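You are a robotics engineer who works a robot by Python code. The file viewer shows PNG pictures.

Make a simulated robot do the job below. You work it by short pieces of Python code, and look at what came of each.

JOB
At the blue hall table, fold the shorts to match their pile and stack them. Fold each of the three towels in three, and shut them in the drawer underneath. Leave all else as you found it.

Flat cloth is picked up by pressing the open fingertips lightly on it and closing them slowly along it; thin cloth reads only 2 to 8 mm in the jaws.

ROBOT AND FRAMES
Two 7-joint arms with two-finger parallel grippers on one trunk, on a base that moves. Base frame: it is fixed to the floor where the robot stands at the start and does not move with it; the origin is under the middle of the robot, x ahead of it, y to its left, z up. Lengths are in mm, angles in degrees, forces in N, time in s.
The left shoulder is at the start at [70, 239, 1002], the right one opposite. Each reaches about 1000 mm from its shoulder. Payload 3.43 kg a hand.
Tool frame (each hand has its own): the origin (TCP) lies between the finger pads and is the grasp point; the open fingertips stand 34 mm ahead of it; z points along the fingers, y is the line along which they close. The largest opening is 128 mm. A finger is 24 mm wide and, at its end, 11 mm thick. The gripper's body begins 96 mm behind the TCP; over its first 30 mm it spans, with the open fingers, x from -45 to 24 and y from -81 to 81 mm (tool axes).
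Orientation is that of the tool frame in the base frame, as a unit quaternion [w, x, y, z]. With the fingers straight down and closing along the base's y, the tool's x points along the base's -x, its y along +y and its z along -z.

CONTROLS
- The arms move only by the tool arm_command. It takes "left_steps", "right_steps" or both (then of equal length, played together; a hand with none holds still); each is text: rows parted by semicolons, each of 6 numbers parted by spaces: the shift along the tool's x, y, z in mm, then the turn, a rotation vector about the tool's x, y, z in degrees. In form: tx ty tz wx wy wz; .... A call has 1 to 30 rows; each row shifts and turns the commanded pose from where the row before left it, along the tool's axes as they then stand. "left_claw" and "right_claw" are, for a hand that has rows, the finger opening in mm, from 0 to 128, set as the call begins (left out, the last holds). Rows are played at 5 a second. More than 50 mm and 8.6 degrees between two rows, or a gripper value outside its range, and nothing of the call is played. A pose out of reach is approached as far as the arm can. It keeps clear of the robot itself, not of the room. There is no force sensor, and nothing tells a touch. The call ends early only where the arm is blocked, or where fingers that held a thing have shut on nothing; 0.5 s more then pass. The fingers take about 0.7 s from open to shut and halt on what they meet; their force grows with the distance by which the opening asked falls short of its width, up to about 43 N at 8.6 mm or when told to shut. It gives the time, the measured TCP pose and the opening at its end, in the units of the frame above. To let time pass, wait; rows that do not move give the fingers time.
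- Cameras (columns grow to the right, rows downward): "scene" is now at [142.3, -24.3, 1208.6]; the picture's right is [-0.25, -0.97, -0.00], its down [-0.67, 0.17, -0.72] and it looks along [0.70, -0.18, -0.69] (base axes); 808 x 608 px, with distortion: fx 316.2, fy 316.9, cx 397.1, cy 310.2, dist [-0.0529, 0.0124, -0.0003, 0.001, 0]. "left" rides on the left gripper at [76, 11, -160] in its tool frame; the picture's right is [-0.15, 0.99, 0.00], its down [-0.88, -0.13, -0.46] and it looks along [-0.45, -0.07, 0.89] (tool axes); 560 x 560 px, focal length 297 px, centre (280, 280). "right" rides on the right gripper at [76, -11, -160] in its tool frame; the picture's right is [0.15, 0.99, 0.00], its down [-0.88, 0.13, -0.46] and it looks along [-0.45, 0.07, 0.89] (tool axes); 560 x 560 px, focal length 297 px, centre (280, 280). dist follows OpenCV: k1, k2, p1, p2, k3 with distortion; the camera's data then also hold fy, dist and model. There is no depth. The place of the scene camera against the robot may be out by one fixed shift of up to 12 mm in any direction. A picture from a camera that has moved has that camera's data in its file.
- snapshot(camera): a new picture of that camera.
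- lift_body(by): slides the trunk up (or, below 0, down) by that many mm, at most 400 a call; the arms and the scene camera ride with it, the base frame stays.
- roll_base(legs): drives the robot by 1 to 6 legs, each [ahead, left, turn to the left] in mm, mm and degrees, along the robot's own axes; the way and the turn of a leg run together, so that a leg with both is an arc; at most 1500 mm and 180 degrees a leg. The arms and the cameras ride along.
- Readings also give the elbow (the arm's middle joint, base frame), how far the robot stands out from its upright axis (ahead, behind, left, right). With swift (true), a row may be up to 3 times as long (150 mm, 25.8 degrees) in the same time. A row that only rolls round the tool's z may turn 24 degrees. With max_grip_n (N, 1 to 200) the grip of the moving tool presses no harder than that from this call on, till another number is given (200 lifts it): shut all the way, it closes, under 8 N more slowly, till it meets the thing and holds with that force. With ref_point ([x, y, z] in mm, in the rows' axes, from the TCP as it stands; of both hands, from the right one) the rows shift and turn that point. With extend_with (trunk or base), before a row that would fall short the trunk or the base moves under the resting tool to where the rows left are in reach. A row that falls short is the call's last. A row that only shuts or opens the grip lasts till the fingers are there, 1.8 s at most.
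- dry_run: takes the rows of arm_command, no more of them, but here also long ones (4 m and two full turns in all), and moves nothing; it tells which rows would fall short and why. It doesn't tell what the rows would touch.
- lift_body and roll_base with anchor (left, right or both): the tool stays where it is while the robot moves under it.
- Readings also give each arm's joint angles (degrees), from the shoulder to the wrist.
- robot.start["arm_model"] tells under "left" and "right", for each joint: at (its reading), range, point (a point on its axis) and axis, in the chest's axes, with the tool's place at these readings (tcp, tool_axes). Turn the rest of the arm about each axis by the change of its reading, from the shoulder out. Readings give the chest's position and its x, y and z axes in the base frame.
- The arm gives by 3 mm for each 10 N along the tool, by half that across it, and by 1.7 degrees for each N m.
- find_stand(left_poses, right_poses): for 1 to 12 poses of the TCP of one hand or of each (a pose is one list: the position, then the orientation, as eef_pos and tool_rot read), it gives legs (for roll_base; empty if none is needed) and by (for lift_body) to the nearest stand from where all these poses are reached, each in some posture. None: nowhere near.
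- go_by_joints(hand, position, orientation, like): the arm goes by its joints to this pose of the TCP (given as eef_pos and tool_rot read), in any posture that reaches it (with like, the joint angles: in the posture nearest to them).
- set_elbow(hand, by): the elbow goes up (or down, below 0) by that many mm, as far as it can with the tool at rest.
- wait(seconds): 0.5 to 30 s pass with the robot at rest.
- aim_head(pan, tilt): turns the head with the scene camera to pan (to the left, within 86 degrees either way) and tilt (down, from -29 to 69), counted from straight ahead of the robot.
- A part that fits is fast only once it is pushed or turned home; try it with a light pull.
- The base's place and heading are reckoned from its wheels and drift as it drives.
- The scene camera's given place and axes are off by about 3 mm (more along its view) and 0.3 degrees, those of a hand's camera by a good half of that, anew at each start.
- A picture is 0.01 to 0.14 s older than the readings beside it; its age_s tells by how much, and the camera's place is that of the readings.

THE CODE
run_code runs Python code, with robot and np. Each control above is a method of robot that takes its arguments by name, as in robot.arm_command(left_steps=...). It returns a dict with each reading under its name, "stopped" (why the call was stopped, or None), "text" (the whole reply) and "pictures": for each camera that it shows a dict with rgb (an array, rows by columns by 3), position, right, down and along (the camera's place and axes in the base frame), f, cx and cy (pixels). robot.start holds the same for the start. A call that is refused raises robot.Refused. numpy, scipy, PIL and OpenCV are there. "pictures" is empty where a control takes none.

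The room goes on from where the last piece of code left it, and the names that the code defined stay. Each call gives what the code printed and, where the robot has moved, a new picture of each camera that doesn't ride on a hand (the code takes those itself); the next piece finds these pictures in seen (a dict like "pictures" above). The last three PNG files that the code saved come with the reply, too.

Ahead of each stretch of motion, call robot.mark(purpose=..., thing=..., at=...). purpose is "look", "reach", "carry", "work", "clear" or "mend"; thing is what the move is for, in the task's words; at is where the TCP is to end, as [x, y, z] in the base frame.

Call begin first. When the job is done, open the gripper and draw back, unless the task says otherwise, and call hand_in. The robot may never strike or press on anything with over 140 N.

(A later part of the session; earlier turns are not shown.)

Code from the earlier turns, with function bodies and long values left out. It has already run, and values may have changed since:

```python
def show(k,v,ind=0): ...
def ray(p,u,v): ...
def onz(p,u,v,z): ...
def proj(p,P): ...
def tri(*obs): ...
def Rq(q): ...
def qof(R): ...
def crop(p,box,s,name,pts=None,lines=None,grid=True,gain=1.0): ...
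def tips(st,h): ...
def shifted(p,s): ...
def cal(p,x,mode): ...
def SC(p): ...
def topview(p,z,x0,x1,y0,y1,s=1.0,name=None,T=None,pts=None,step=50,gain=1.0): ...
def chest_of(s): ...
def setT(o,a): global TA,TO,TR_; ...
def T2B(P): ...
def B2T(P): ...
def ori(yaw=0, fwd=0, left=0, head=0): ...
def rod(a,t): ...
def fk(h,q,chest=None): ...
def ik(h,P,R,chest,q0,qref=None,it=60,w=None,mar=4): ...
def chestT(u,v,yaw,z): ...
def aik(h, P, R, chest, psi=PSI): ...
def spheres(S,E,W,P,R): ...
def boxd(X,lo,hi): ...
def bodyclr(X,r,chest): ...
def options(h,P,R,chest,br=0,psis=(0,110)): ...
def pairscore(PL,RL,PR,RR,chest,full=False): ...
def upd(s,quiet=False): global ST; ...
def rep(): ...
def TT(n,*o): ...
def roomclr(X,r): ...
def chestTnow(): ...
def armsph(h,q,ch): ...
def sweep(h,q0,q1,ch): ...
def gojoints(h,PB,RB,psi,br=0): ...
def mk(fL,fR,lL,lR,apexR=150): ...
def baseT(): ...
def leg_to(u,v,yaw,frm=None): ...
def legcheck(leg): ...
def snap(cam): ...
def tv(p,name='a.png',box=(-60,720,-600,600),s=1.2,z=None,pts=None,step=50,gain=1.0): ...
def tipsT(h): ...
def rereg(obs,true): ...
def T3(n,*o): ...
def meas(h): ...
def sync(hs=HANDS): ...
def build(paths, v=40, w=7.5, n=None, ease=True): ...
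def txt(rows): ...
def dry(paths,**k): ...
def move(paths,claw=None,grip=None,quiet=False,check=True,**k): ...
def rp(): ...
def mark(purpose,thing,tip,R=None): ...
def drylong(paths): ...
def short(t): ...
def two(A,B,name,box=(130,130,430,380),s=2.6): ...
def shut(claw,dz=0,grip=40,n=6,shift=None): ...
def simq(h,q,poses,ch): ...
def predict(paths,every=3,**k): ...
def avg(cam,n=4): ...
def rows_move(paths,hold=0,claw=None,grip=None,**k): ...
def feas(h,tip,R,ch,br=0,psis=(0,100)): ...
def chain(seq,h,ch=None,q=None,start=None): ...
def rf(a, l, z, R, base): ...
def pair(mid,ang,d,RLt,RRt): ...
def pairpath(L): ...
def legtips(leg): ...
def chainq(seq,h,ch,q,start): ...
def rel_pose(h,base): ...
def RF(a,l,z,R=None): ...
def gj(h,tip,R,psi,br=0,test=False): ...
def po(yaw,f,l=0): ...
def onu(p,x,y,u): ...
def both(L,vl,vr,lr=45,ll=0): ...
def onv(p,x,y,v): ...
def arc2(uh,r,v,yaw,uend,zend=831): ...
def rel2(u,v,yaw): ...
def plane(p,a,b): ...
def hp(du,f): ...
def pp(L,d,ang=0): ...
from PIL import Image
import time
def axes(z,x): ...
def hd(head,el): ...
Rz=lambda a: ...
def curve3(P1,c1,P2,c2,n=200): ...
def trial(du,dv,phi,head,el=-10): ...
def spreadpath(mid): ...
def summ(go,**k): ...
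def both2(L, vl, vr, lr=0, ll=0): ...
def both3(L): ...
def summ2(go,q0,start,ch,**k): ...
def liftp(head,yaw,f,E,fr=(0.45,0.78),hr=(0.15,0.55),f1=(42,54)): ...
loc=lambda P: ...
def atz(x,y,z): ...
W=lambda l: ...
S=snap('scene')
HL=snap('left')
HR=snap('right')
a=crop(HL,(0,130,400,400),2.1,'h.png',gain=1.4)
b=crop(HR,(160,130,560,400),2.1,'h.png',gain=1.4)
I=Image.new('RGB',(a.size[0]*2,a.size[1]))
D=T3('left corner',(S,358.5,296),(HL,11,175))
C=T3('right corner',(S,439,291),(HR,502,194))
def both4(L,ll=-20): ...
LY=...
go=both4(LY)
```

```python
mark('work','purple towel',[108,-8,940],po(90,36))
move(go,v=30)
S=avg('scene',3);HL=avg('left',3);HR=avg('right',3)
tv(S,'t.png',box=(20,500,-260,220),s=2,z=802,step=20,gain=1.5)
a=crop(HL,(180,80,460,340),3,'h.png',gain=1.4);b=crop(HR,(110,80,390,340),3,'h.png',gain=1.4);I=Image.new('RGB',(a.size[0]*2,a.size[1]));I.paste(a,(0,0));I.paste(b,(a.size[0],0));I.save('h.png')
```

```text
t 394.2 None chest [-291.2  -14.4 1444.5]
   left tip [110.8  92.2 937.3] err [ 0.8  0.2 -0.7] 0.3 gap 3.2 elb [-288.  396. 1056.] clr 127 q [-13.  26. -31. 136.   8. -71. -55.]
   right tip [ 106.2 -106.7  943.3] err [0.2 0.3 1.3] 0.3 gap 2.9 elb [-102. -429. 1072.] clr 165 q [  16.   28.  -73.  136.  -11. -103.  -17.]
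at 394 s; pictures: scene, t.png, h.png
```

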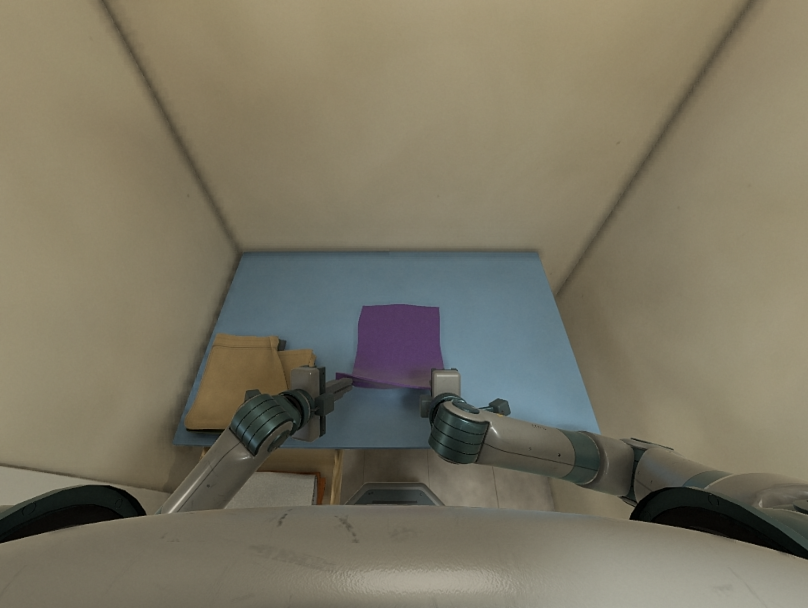

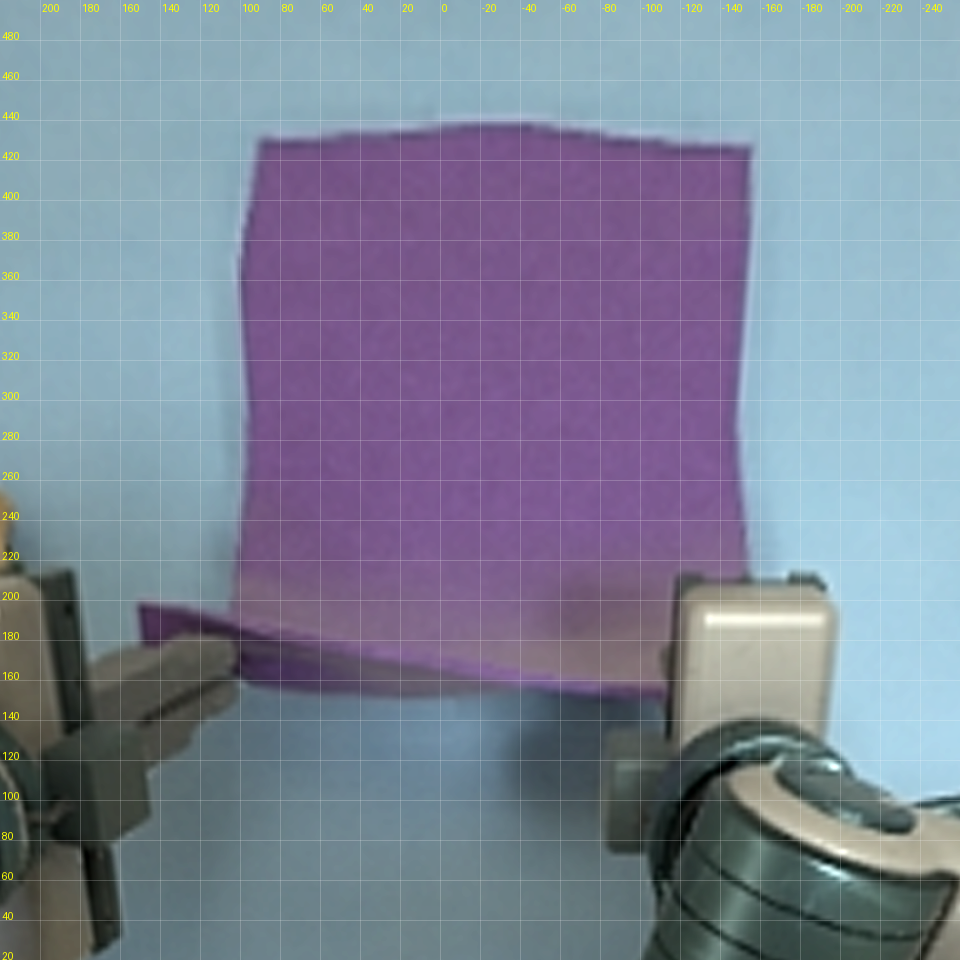

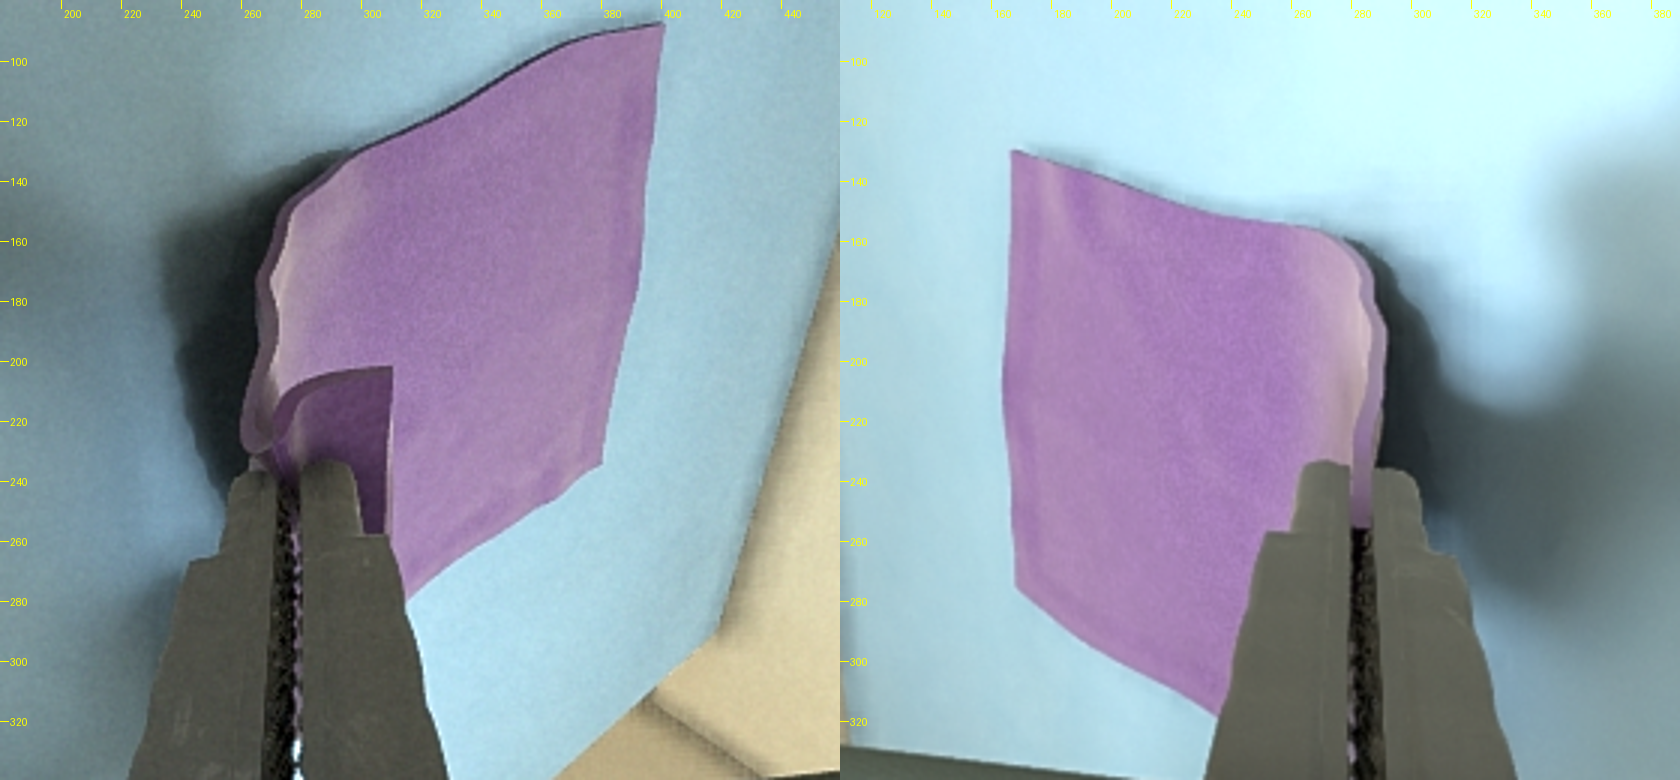

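```python
gl=[([122,86,915],po(-90,28,-19)),([152,78,895],po(-90,16,-17)),([198,73,864],po(-90,6,-14)),([229,72,834],po(-90,2,-11)),([233,72,817],po(-90,0,-10))]
gr=[([120,-114,918],po(90,27)),([150,-124,898],po(90,13)),([196,-130,868],po(90,-3)),([229,-132,838],po(90,-13)),([239,-132,826],po(90,-17))]
go={'left':gl,'right':gr};summ(go,v=22,w=6.5)
mark('work','purple towel',[236,-30,822],po(90,-10))
move(go,v=22,w=6.5)
S=avg('scene',3);HL=avg('left',3);HR=avg('right',3)
tv(S,'t.png',box=(20,500,-260,220),s=2,z=806,step=20,gain=1.5)
a=crop(HL,(140,130,420,340),3,'h.png',gain=1.5);b=crop(HR,(140,130,420,340),3,'h.png',gain=1.5);I=Image.new('RGB',(a.size[0]*2,a.size[1]));I.paste(a,(0,0));I.paste(b,(a.size[0],0));I.save('h.png')
```

```text
left 10 q [ 19.  11. -33.  89.  28. -95. -57.] elb [ -58.  290. 1054.] clr 124 75 mar [ 55.  34. 114.   9. 136.  19. 115.] dq 6.0 e 0
   right 10 q [ 39.  15. -55.  71.  50. -99. -48.] elb [  54. -339. 1129.] clr 171 56 mar [ 83.  38.  76.  10. 114.  13. 124.] dq 11.0 e 0
   dist [199, 200, 201, 201, 202, 202, 203, 203, 204, 204]
t 396.8 None chest [-288.7  -14.6 1444. ]
   left tip [233.7  71.7 817.5] err [ 0.7 -0.3  0.5] 0.3 gap 3.1 elb [ -59.  292. 1054.] clr 157 q [ 19.  11. -33.  90.  28. -95. -56.]
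   right tip [ 238.4 -130.8  827.1] err [-0.6  1.2  1.1] 0.2 gap 2.9 elb [  51. -340. 1125.] clr 202 q [  38.   15.  -54.   73.   50. -100.  -47.]
at 397 s; pictures: scene, t.png, h.png
```

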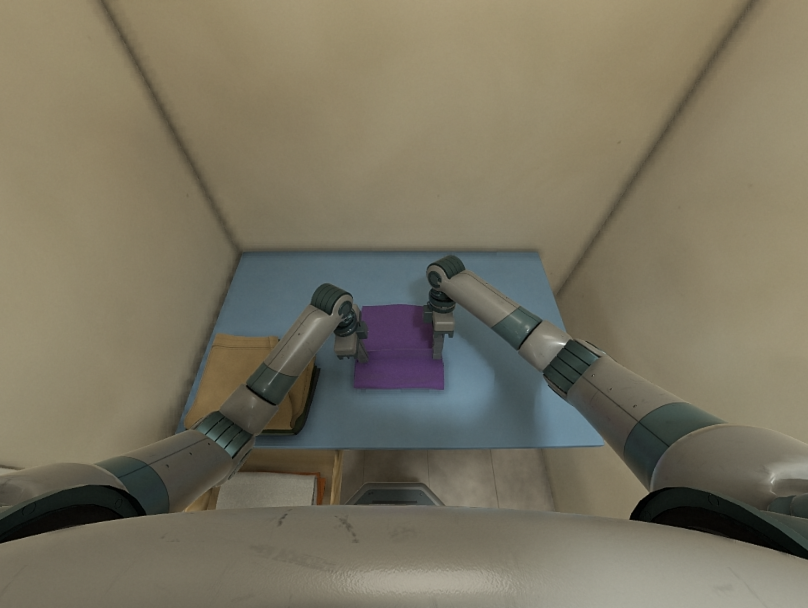

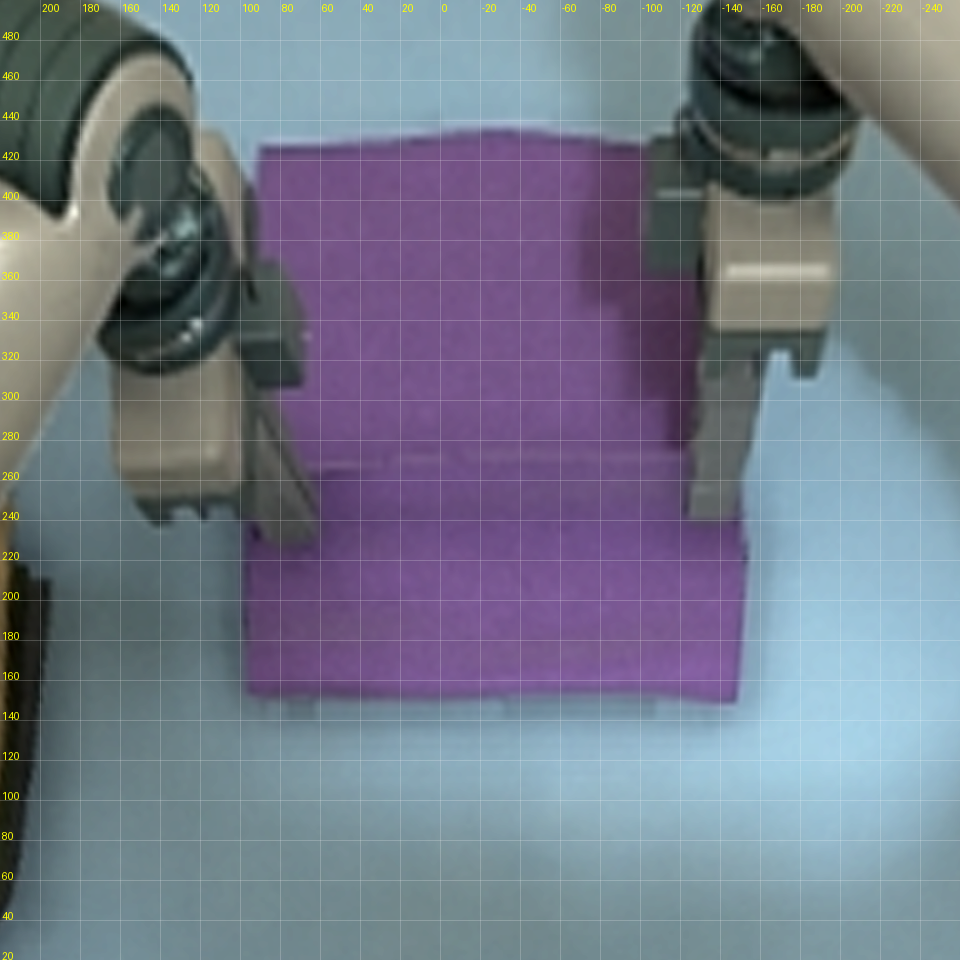

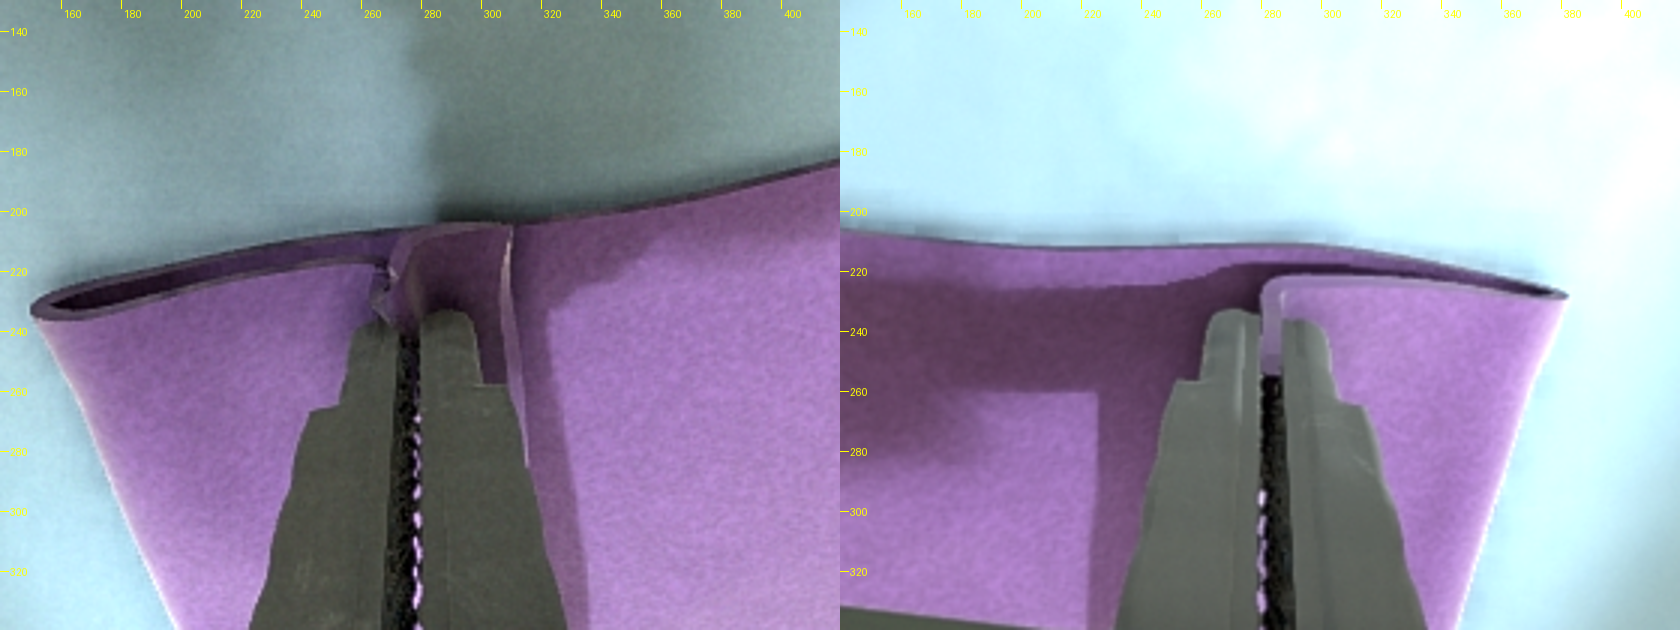

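```python
move({'left':[([233,73,807],po(-90,0,-3))]},v=8,quiet=True)
mark('clear','purple towel',[400,-30,880],po(90,-2))
gl=[([233,73,828],po(-90,0,-2)),([262,73,852],po(-90,0,0)),([398,74,878],po(-90,-2,0))]
gr=[([267,-132,824],po(90,-17)),([298,-133,833],po(90,-14)),([398,-137,880],po(90,-2))]
rows_move({'left':gl,'right':gr},hold=3,claw={'left':22,'right':26},v=28)
S=avg('scene',3);HL=avg('left',3);HR=avg('right',3)
tv(S,'t.png',box=(20,500,-260,220),s=2,z=806,step=20,gain=1.5)
a=crop(HL,(20,150,360,360),2.5,'h.png',gain=1.5);b=crop(HR,(200,150,540,360),2.5,'h.png',gain=1.5);I=Image.new('RGB',(a.size[0]*2,a.size[1]));I.paste(a,(0,0));I.paste(b,(a.size[0],0));I.save('h.png')
```

```text
t 401.1 None chest [-286.9  -14.9 1443.2]
   left tip [399.   73.4 877.8] err [ 1.  -0.6 -0.2] 0.3 gap 22.1 elb [  97.  216. 1158.] clr 201 q [ 45.   1. -35.  56.  25. -95. -63.]
   right tip [ 397.8 -136.6  880.9] err [-0.2  0.4  0.9] 0.3 gap 25.8 elb [ 114. -311. 1184.] clr 202 q [ 50.  11. -53.  59.  45. -90. -55.]
at 401 s; pictures: scene, t.png, h.png
```

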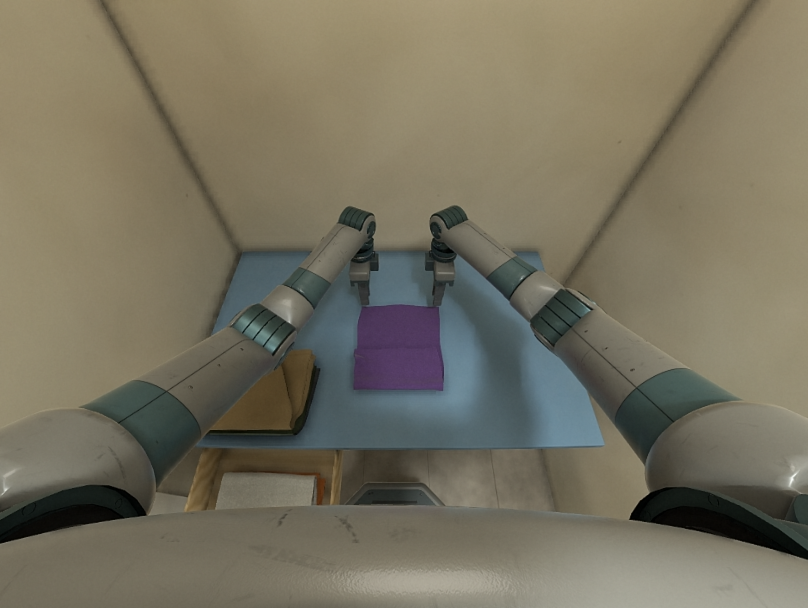

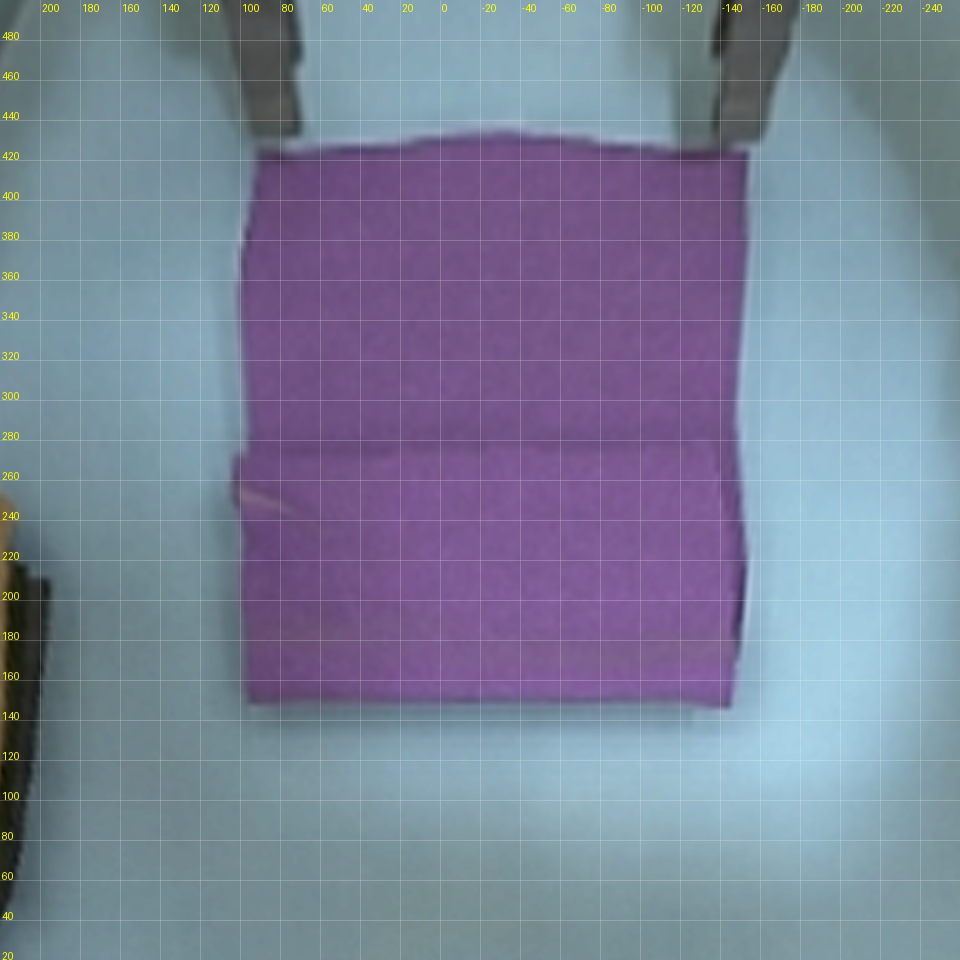

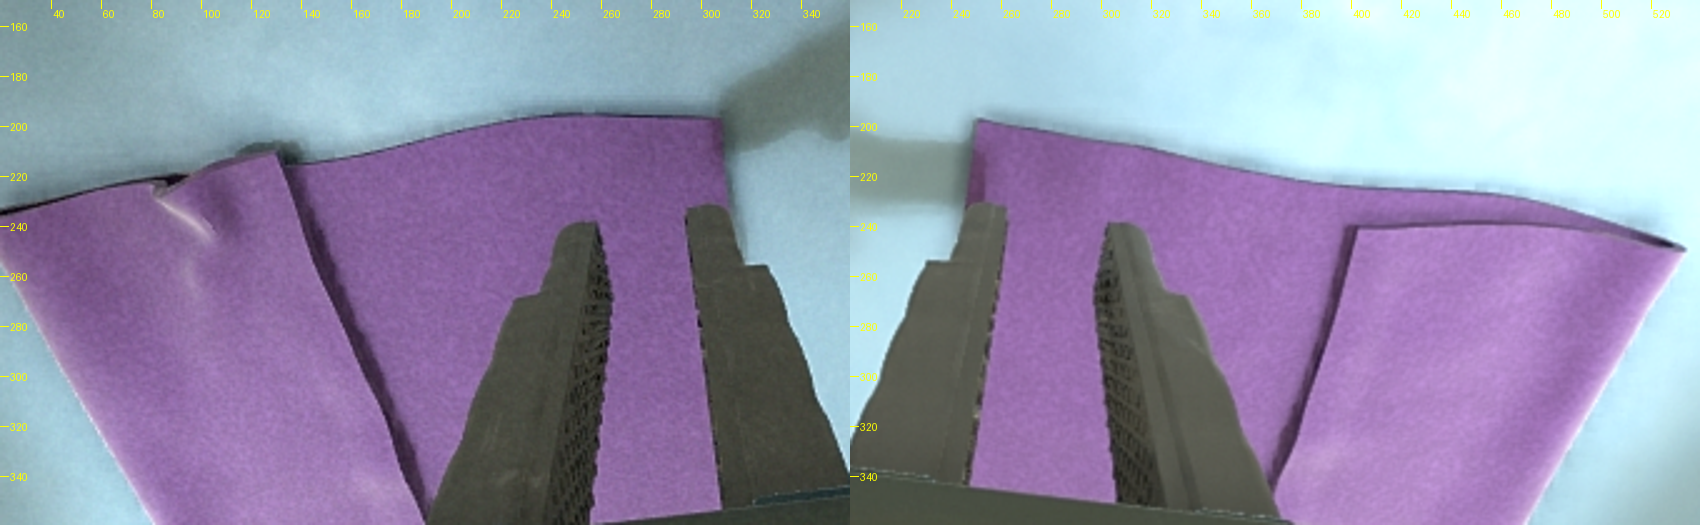

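```python
cl=B2T(onz(HL,307.5,197,802));cr=B2T(onz(HR,250.5,197.5,802));print(cl,cr)
tl=[cl[0]+5-23,cl[1]-16,798];tr=[cr[0]+5-23,cr[1]+17,798]
mark('reach','purple towel',tl,po(-90,-4))
go={'left':[([tl[0],tl[1],830],po(-90,-4)),(tl,po(-90,-4))],'right':[([tr[0],tr[1],832],po(90,-4)),(tr,po(90,-4))]}
summ(go,v=22)
if move(go,claw={'left':46,'right':46},v=22):
    H1=snap('left');H2=snap('right')
    shut({'left':0,'right':0},dz=1,grip=30,n=6)
    S=avg('scene',3);HL=avg('left',2);HR=avg('right',2)
    tv(S,'t.png',box=(20,500,-260,220),s=2,z=806,step=20,gain=1.5)
    a=crop(HL,(20,150,360,360),2.5,'h.png',gain=1.5);b=crop(HR,(200,150,540,360),2.5,'h.png',gain=1.5);I=Image.new('RGB',(a.size[0]*2,a.size[1]));I.paste(a,(0,0));I.paste(b,(a.size[0],0));I.save('h.png')
```

```text
[423.9  92.5 802. ] [ 423.6 -153.2  802. ]
   left 5 q [ 51.  -5. -35.  25.  26. -77. -71.] elb [ 125.  168. 1195.] clr 181 128 mar [112.  18. 112.  23. 138.  22. 101.] dq 8.0 e 0
   right 5 q [ 52.   2. -54.  31.  44. -76. -67.] elb [ 129. -243. 1192.] clr 181 145 mar [116.  25.  93.  29. 119.  27. 105.] dq 7.0 e 0
   dist [211, 212, 212, 212, 212]
t 402.5 None chest [-291.6  -14.9 1443.8]
   left tip [408.4  75.8 802.1] err [ 2.5 -0.6  4.1] 0.5 gap 45.4 elb [ 125.  165. 1201.] clr 187 q [ 52.  -6. -35.  24.  26. -76. -71.]
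   right tip [ 406.3 -136.4  802.5] err [ 0.8 -0.1  4.5] 0.4 gap 45.7 elb [ 126. -244. 1193.] clr 189 q [ 52.   2. -54.  32.  44. -77. -66.]
t 404.6 None chest [-289.7  -14.8 1443.3]
   left tip [409.2  75.  802.3] err [ 3.3 -1.4  3.3] 0.4 gap 4.4 elb [ 125.  166. 1200.] clr 185 q [ 52.  -6. -35.  24.  26. -77. -71.]
   right tip [ 406.5 -135.2  803. ] err [1.  1.1 4. ] 0.3 gap 4.8 elb [ 125. -246. 1192.] clr 189 q [ 52.   3. -53.  33.  44. -77. -66.]
at 405 s; pictures: scene, t.png, h.png
```

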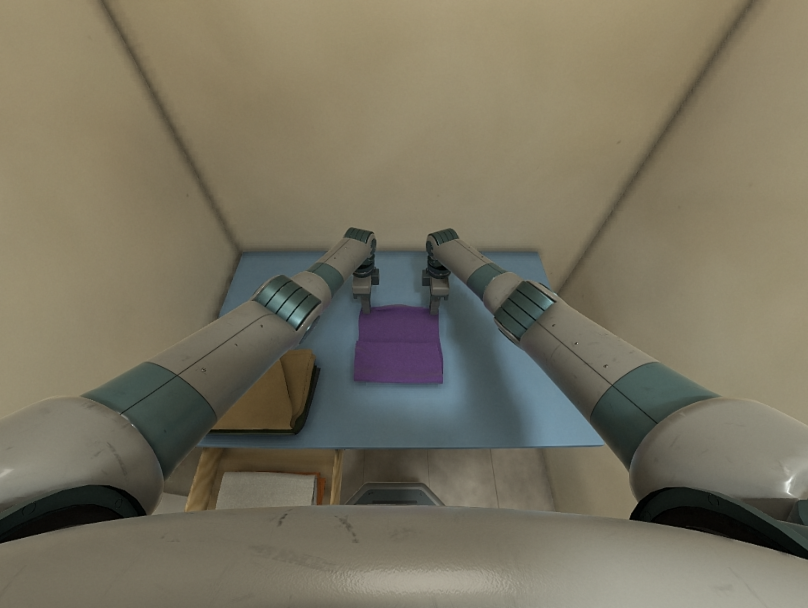

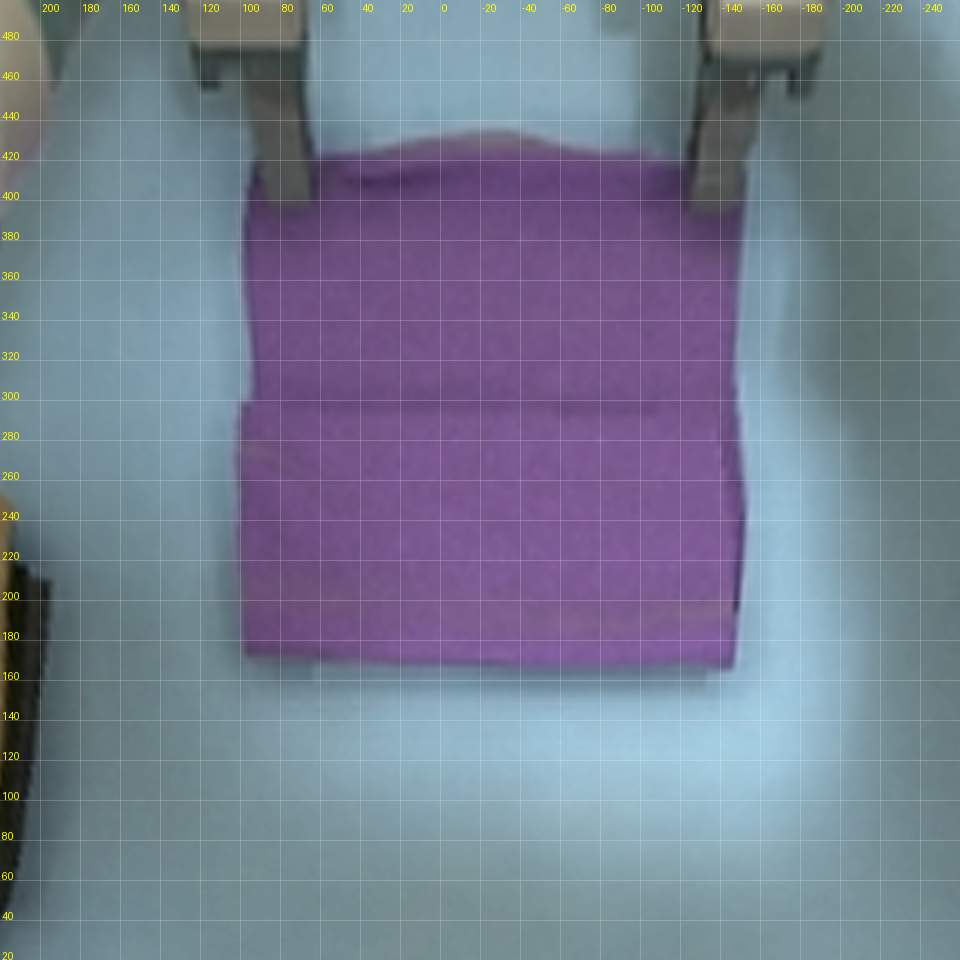

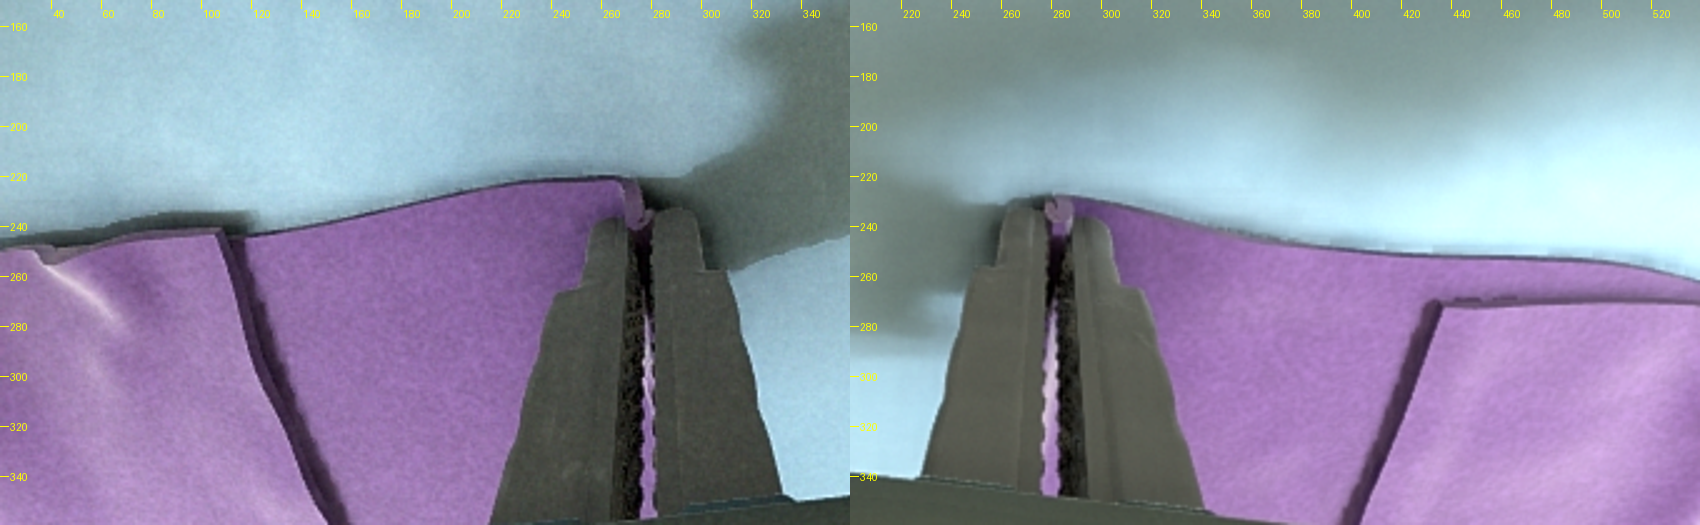

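```python
pl=arc2(305,102,76,-90,205);pr=arc2(302,102,-136,90,201)
for i,(a,b) in enumerate(zip(pl,pr)):
    a[0][1]=77+i*1.0;b[0][1]=-134+i*1.0
go={'left':pl,'right':pr}
summ(go,v=25)
mark('work','purple towel',[203,-25,831],po(90,48))
move(go,v=25)
S=avg('scene',3);HL=avg('left',2);HR=avg('right',2)
tv(S,'t.png',box=(20,500,-260,220),s=2,z=812,step=20,gain=1.5)
a=crop(HL,(150,150,400,340),3.3,'h.png',gain=1.5);b=crop(HR,(160,150,410,340),3.3,'h.png',gain=1.5);I=Image.new('RGB',(a.size[0]*2,a.size[1]));I.paste(a,(0,0));I.paste(b,(a.size[0],0));I.save('h.png')
```

```text
left 13 q [ -1.  19. -50. 108. -29. -65. -29.] elb [-207.  345. 1031.] clr 126 45 mar [ 65.  20.  97.  31. 135.  19. 104.] dq 16.0 e 0
   right 13 q [ 12.  29. -69. 109. -26. -71. -12.] elb [-132. -437. 1066.] clr 126 79 mar [ 78.  28.  78.  29. 121.  26. 109.] dq 14.0 e 0
   dist [212, 211, 211, 210, 210, 211, 211, 211, 211, 211, 211, 211, 211]
t 408.5 None chest [-290.7  -14.8 1443.5]
   left tip [205.3  80.6 830.5] err [ 0.3 -0.4 -0.5] 0.2 gap 4.4 elb [-211.  341. 1030.] clr 127 q [ -1.  19. -50. 108. -29. -64. -30.]
   right tip [ 201.8 -129.5  831.5] err [0.8 0.5 0.5] 0.4 gap 4.4 elb [-128. -438. 1068.] clr 128 q [ 12.  30. -70. 110. -25. -72. -11.]
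at 409 s; pictures: scene, t.png, h.png
```

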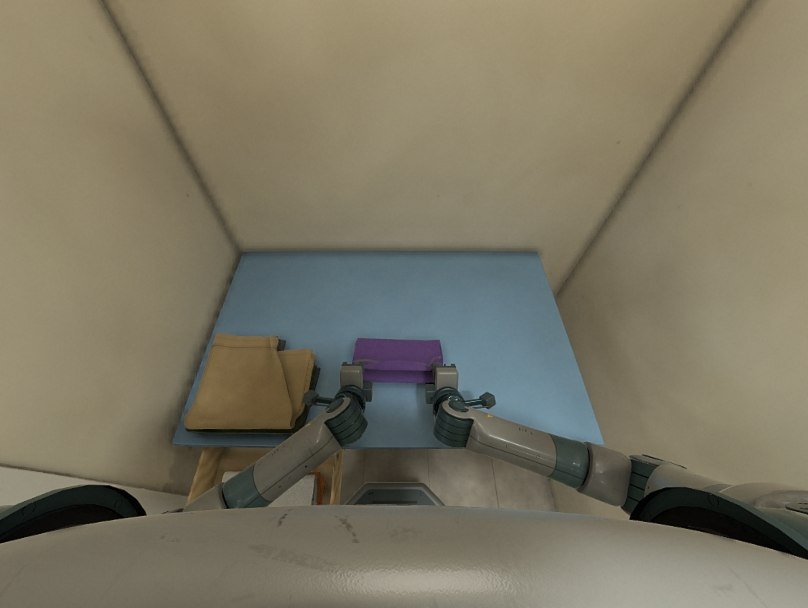

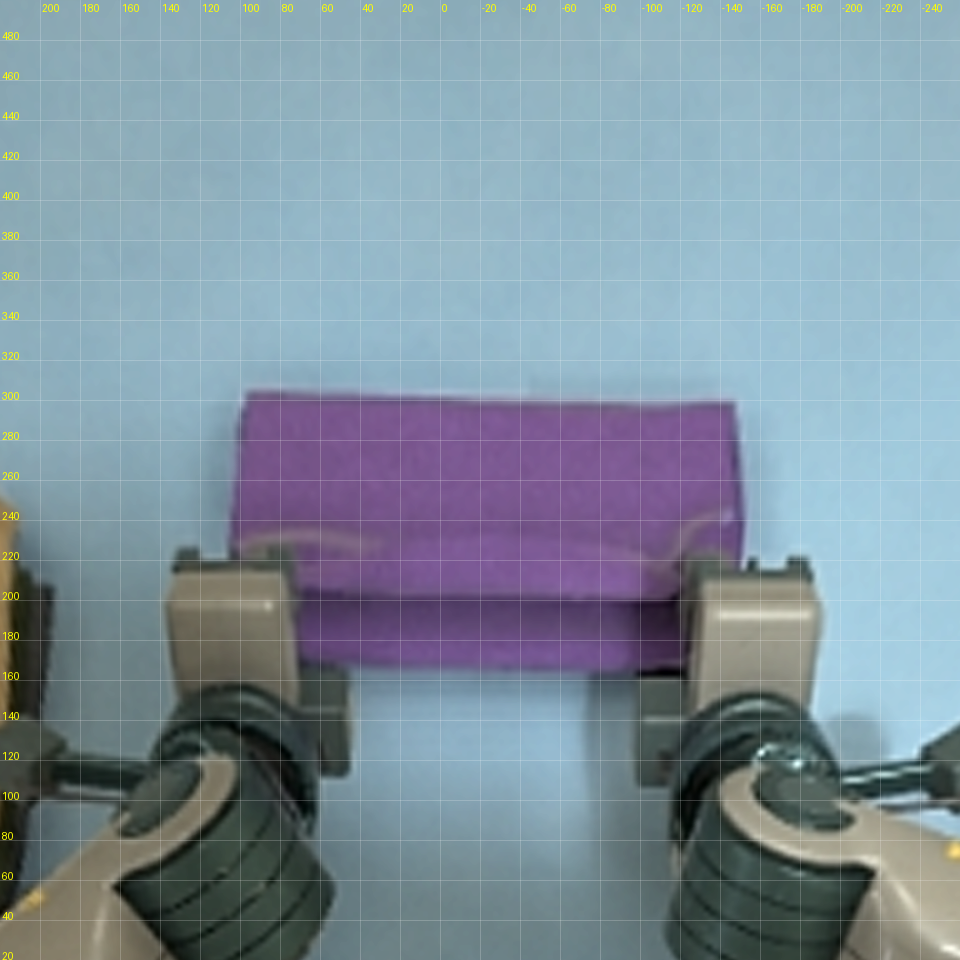

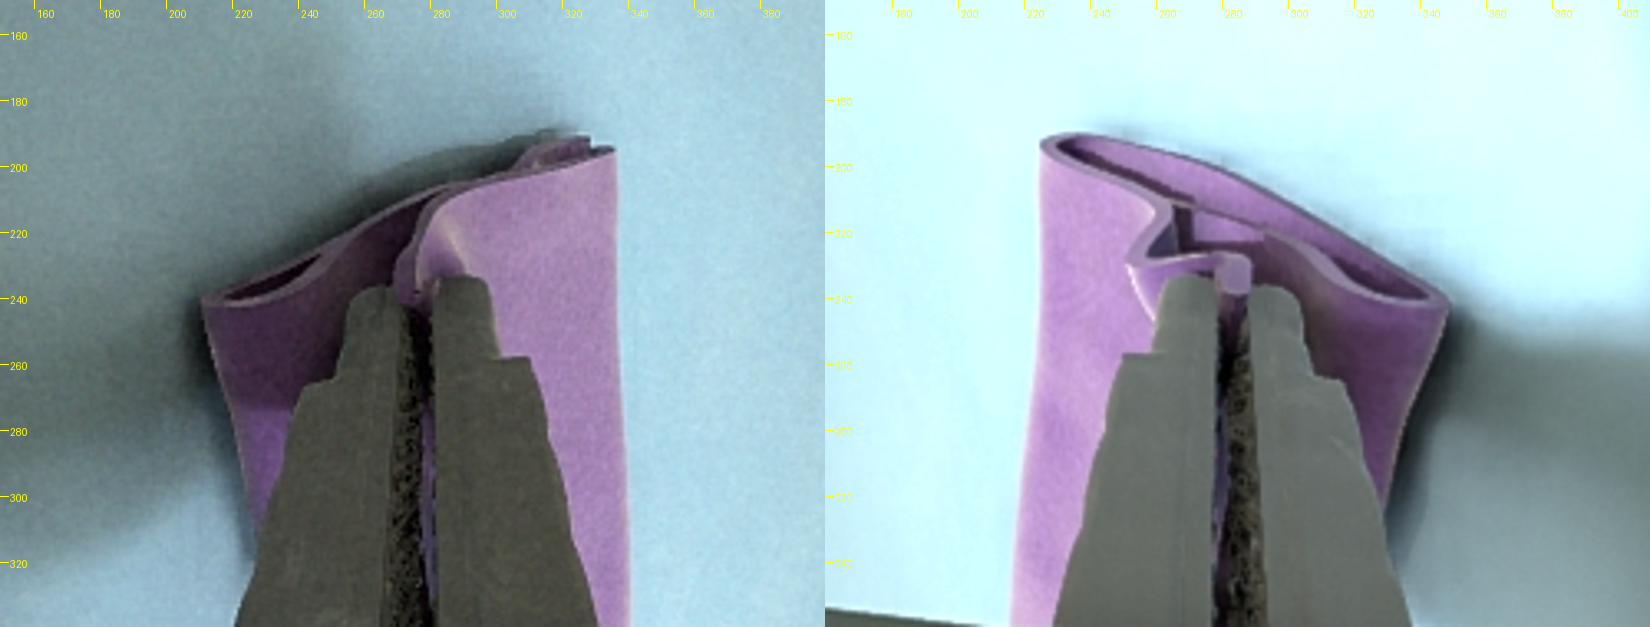

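```python
HR=avg('right',6);HL=avg('left',6)
a=crop(HL,(250,190,320,270),11,'h.png',gain=1.5);b=crop(HR,(240,190,310,270),11,'h.png',gain=1.5);I=Image.new('RGB',(a.size[0]*2,a.size[1]));I.paste(a,(0,0));I.paste(b,(a.size[0],0));I.save('h.png')
crop(S,(400,330,460,390),14,'s.png',gain=1.8)
```

```text
at 409 s; pictures: h.png, s.png
```

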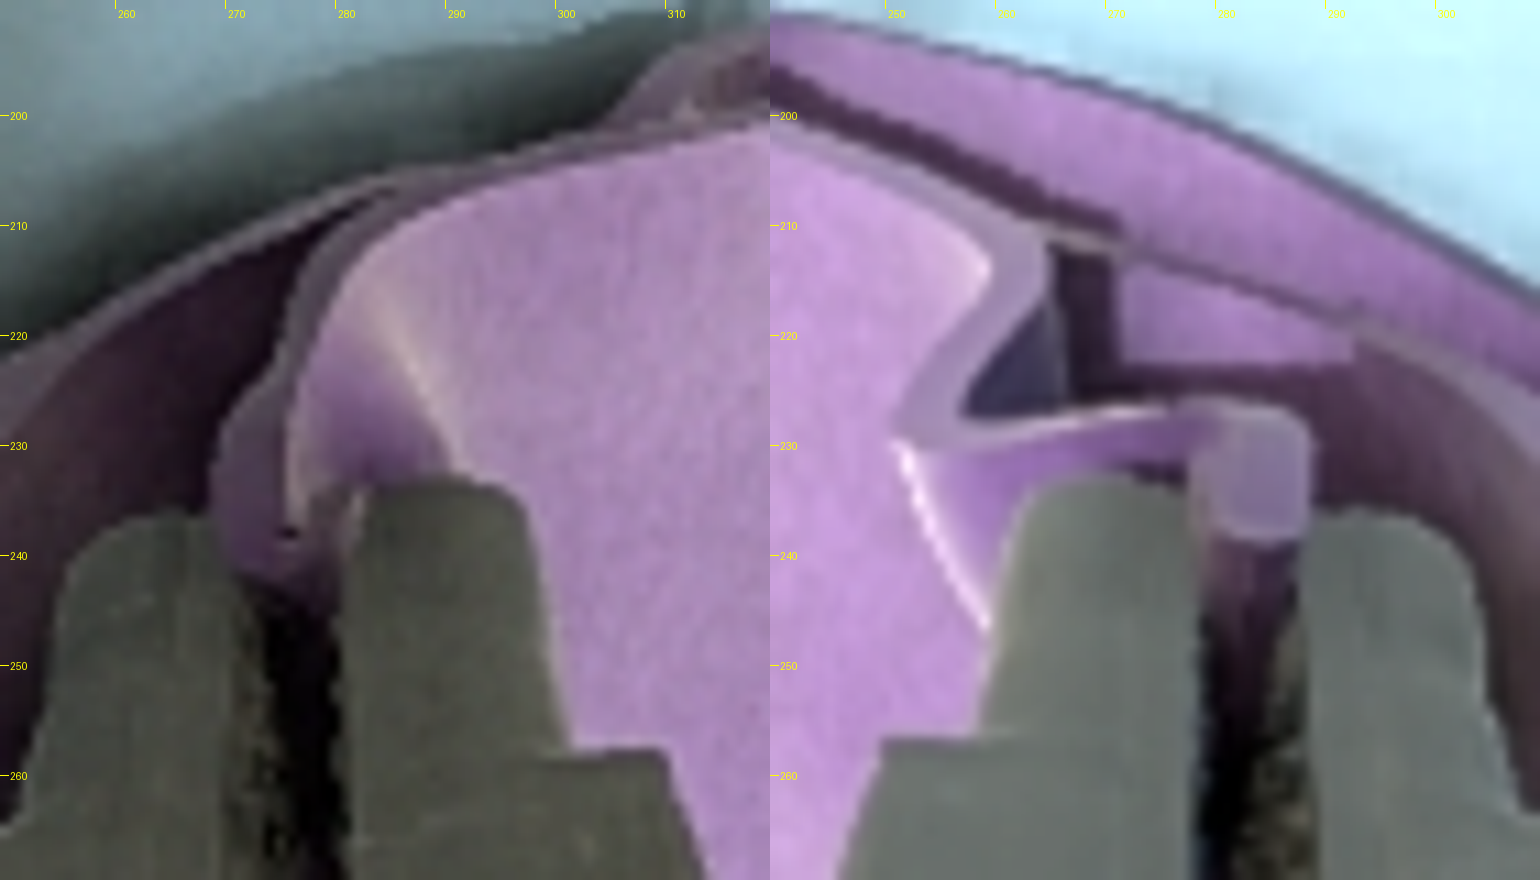

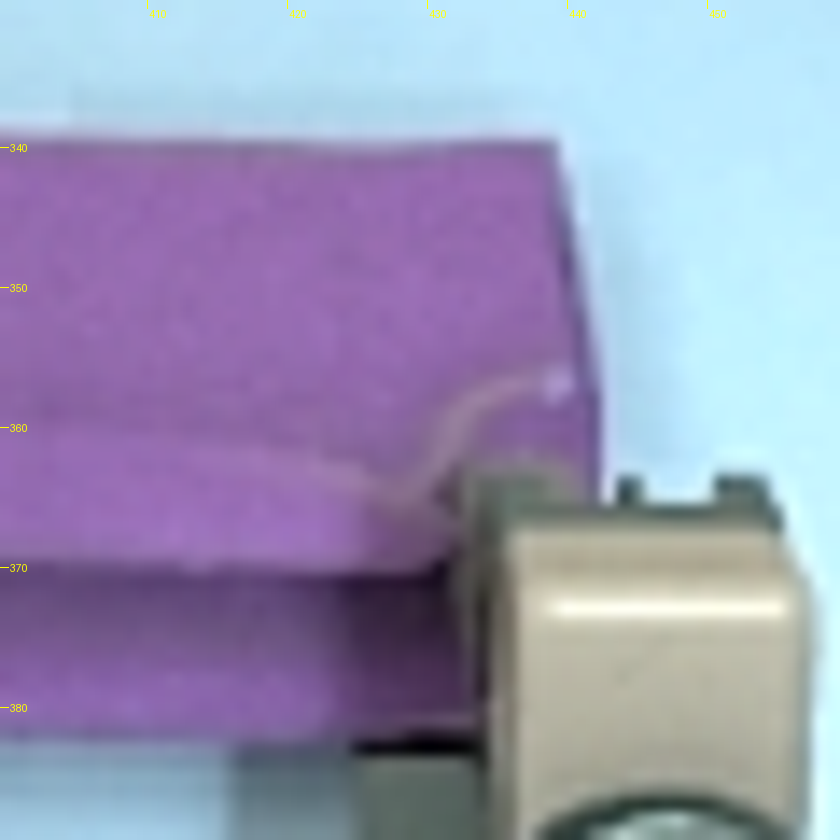

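```python
gl=rel2(205,81,-90);gr=rel2(201,-130,90)
for g in (gl,gr): g[1][0][2]=829;g[2][0][2]=832
mark('clear','purple towel',[133,-25,880],po(90,24))
rows_move({'left':gl,'right':gr},hold=2,claw={'left':24,'right':24},v=22)
S=avg('scene',3);HL=avg('left',3);HR=avg('right',3)
tv(S,'t.png',box=(20,500,-260,220),s=2,z=815,step=20,gain=1.5)
a=crop(HL,(220,140,440,340),3.6,'h.png',gain=1.5);b=crop(HR,(120,140,340,340),3.6,'h.png',gain=1.5);I=Image.new('RGB',(a.size[0]*2,a.size[1]));I.paste(a,(0,0));I.paste(b,(a.size[0],0));I.save('h.png')
```

```text
t 415.8 None chest [-290.4  -14.9 1442.9]
   left tip [135.6  81.  879.7] err [ 0.6  0.  -0.3] 0.0 gap 24.5 elb [-177.  336. 1031.] clr 157 q [  3.  18. -46. 124.  -3. -97. -42.]
   right tip [ 131.7 -129.3  880.3] err [0.7 0.7 0.3] 0.2 gap 24.5 elb [ -92. -446. 1082.] clr 180 q [ 18.  30. -66. 126.   6. -95. -20.]
at 416 s; pictures: scene, t.png, h.png
```

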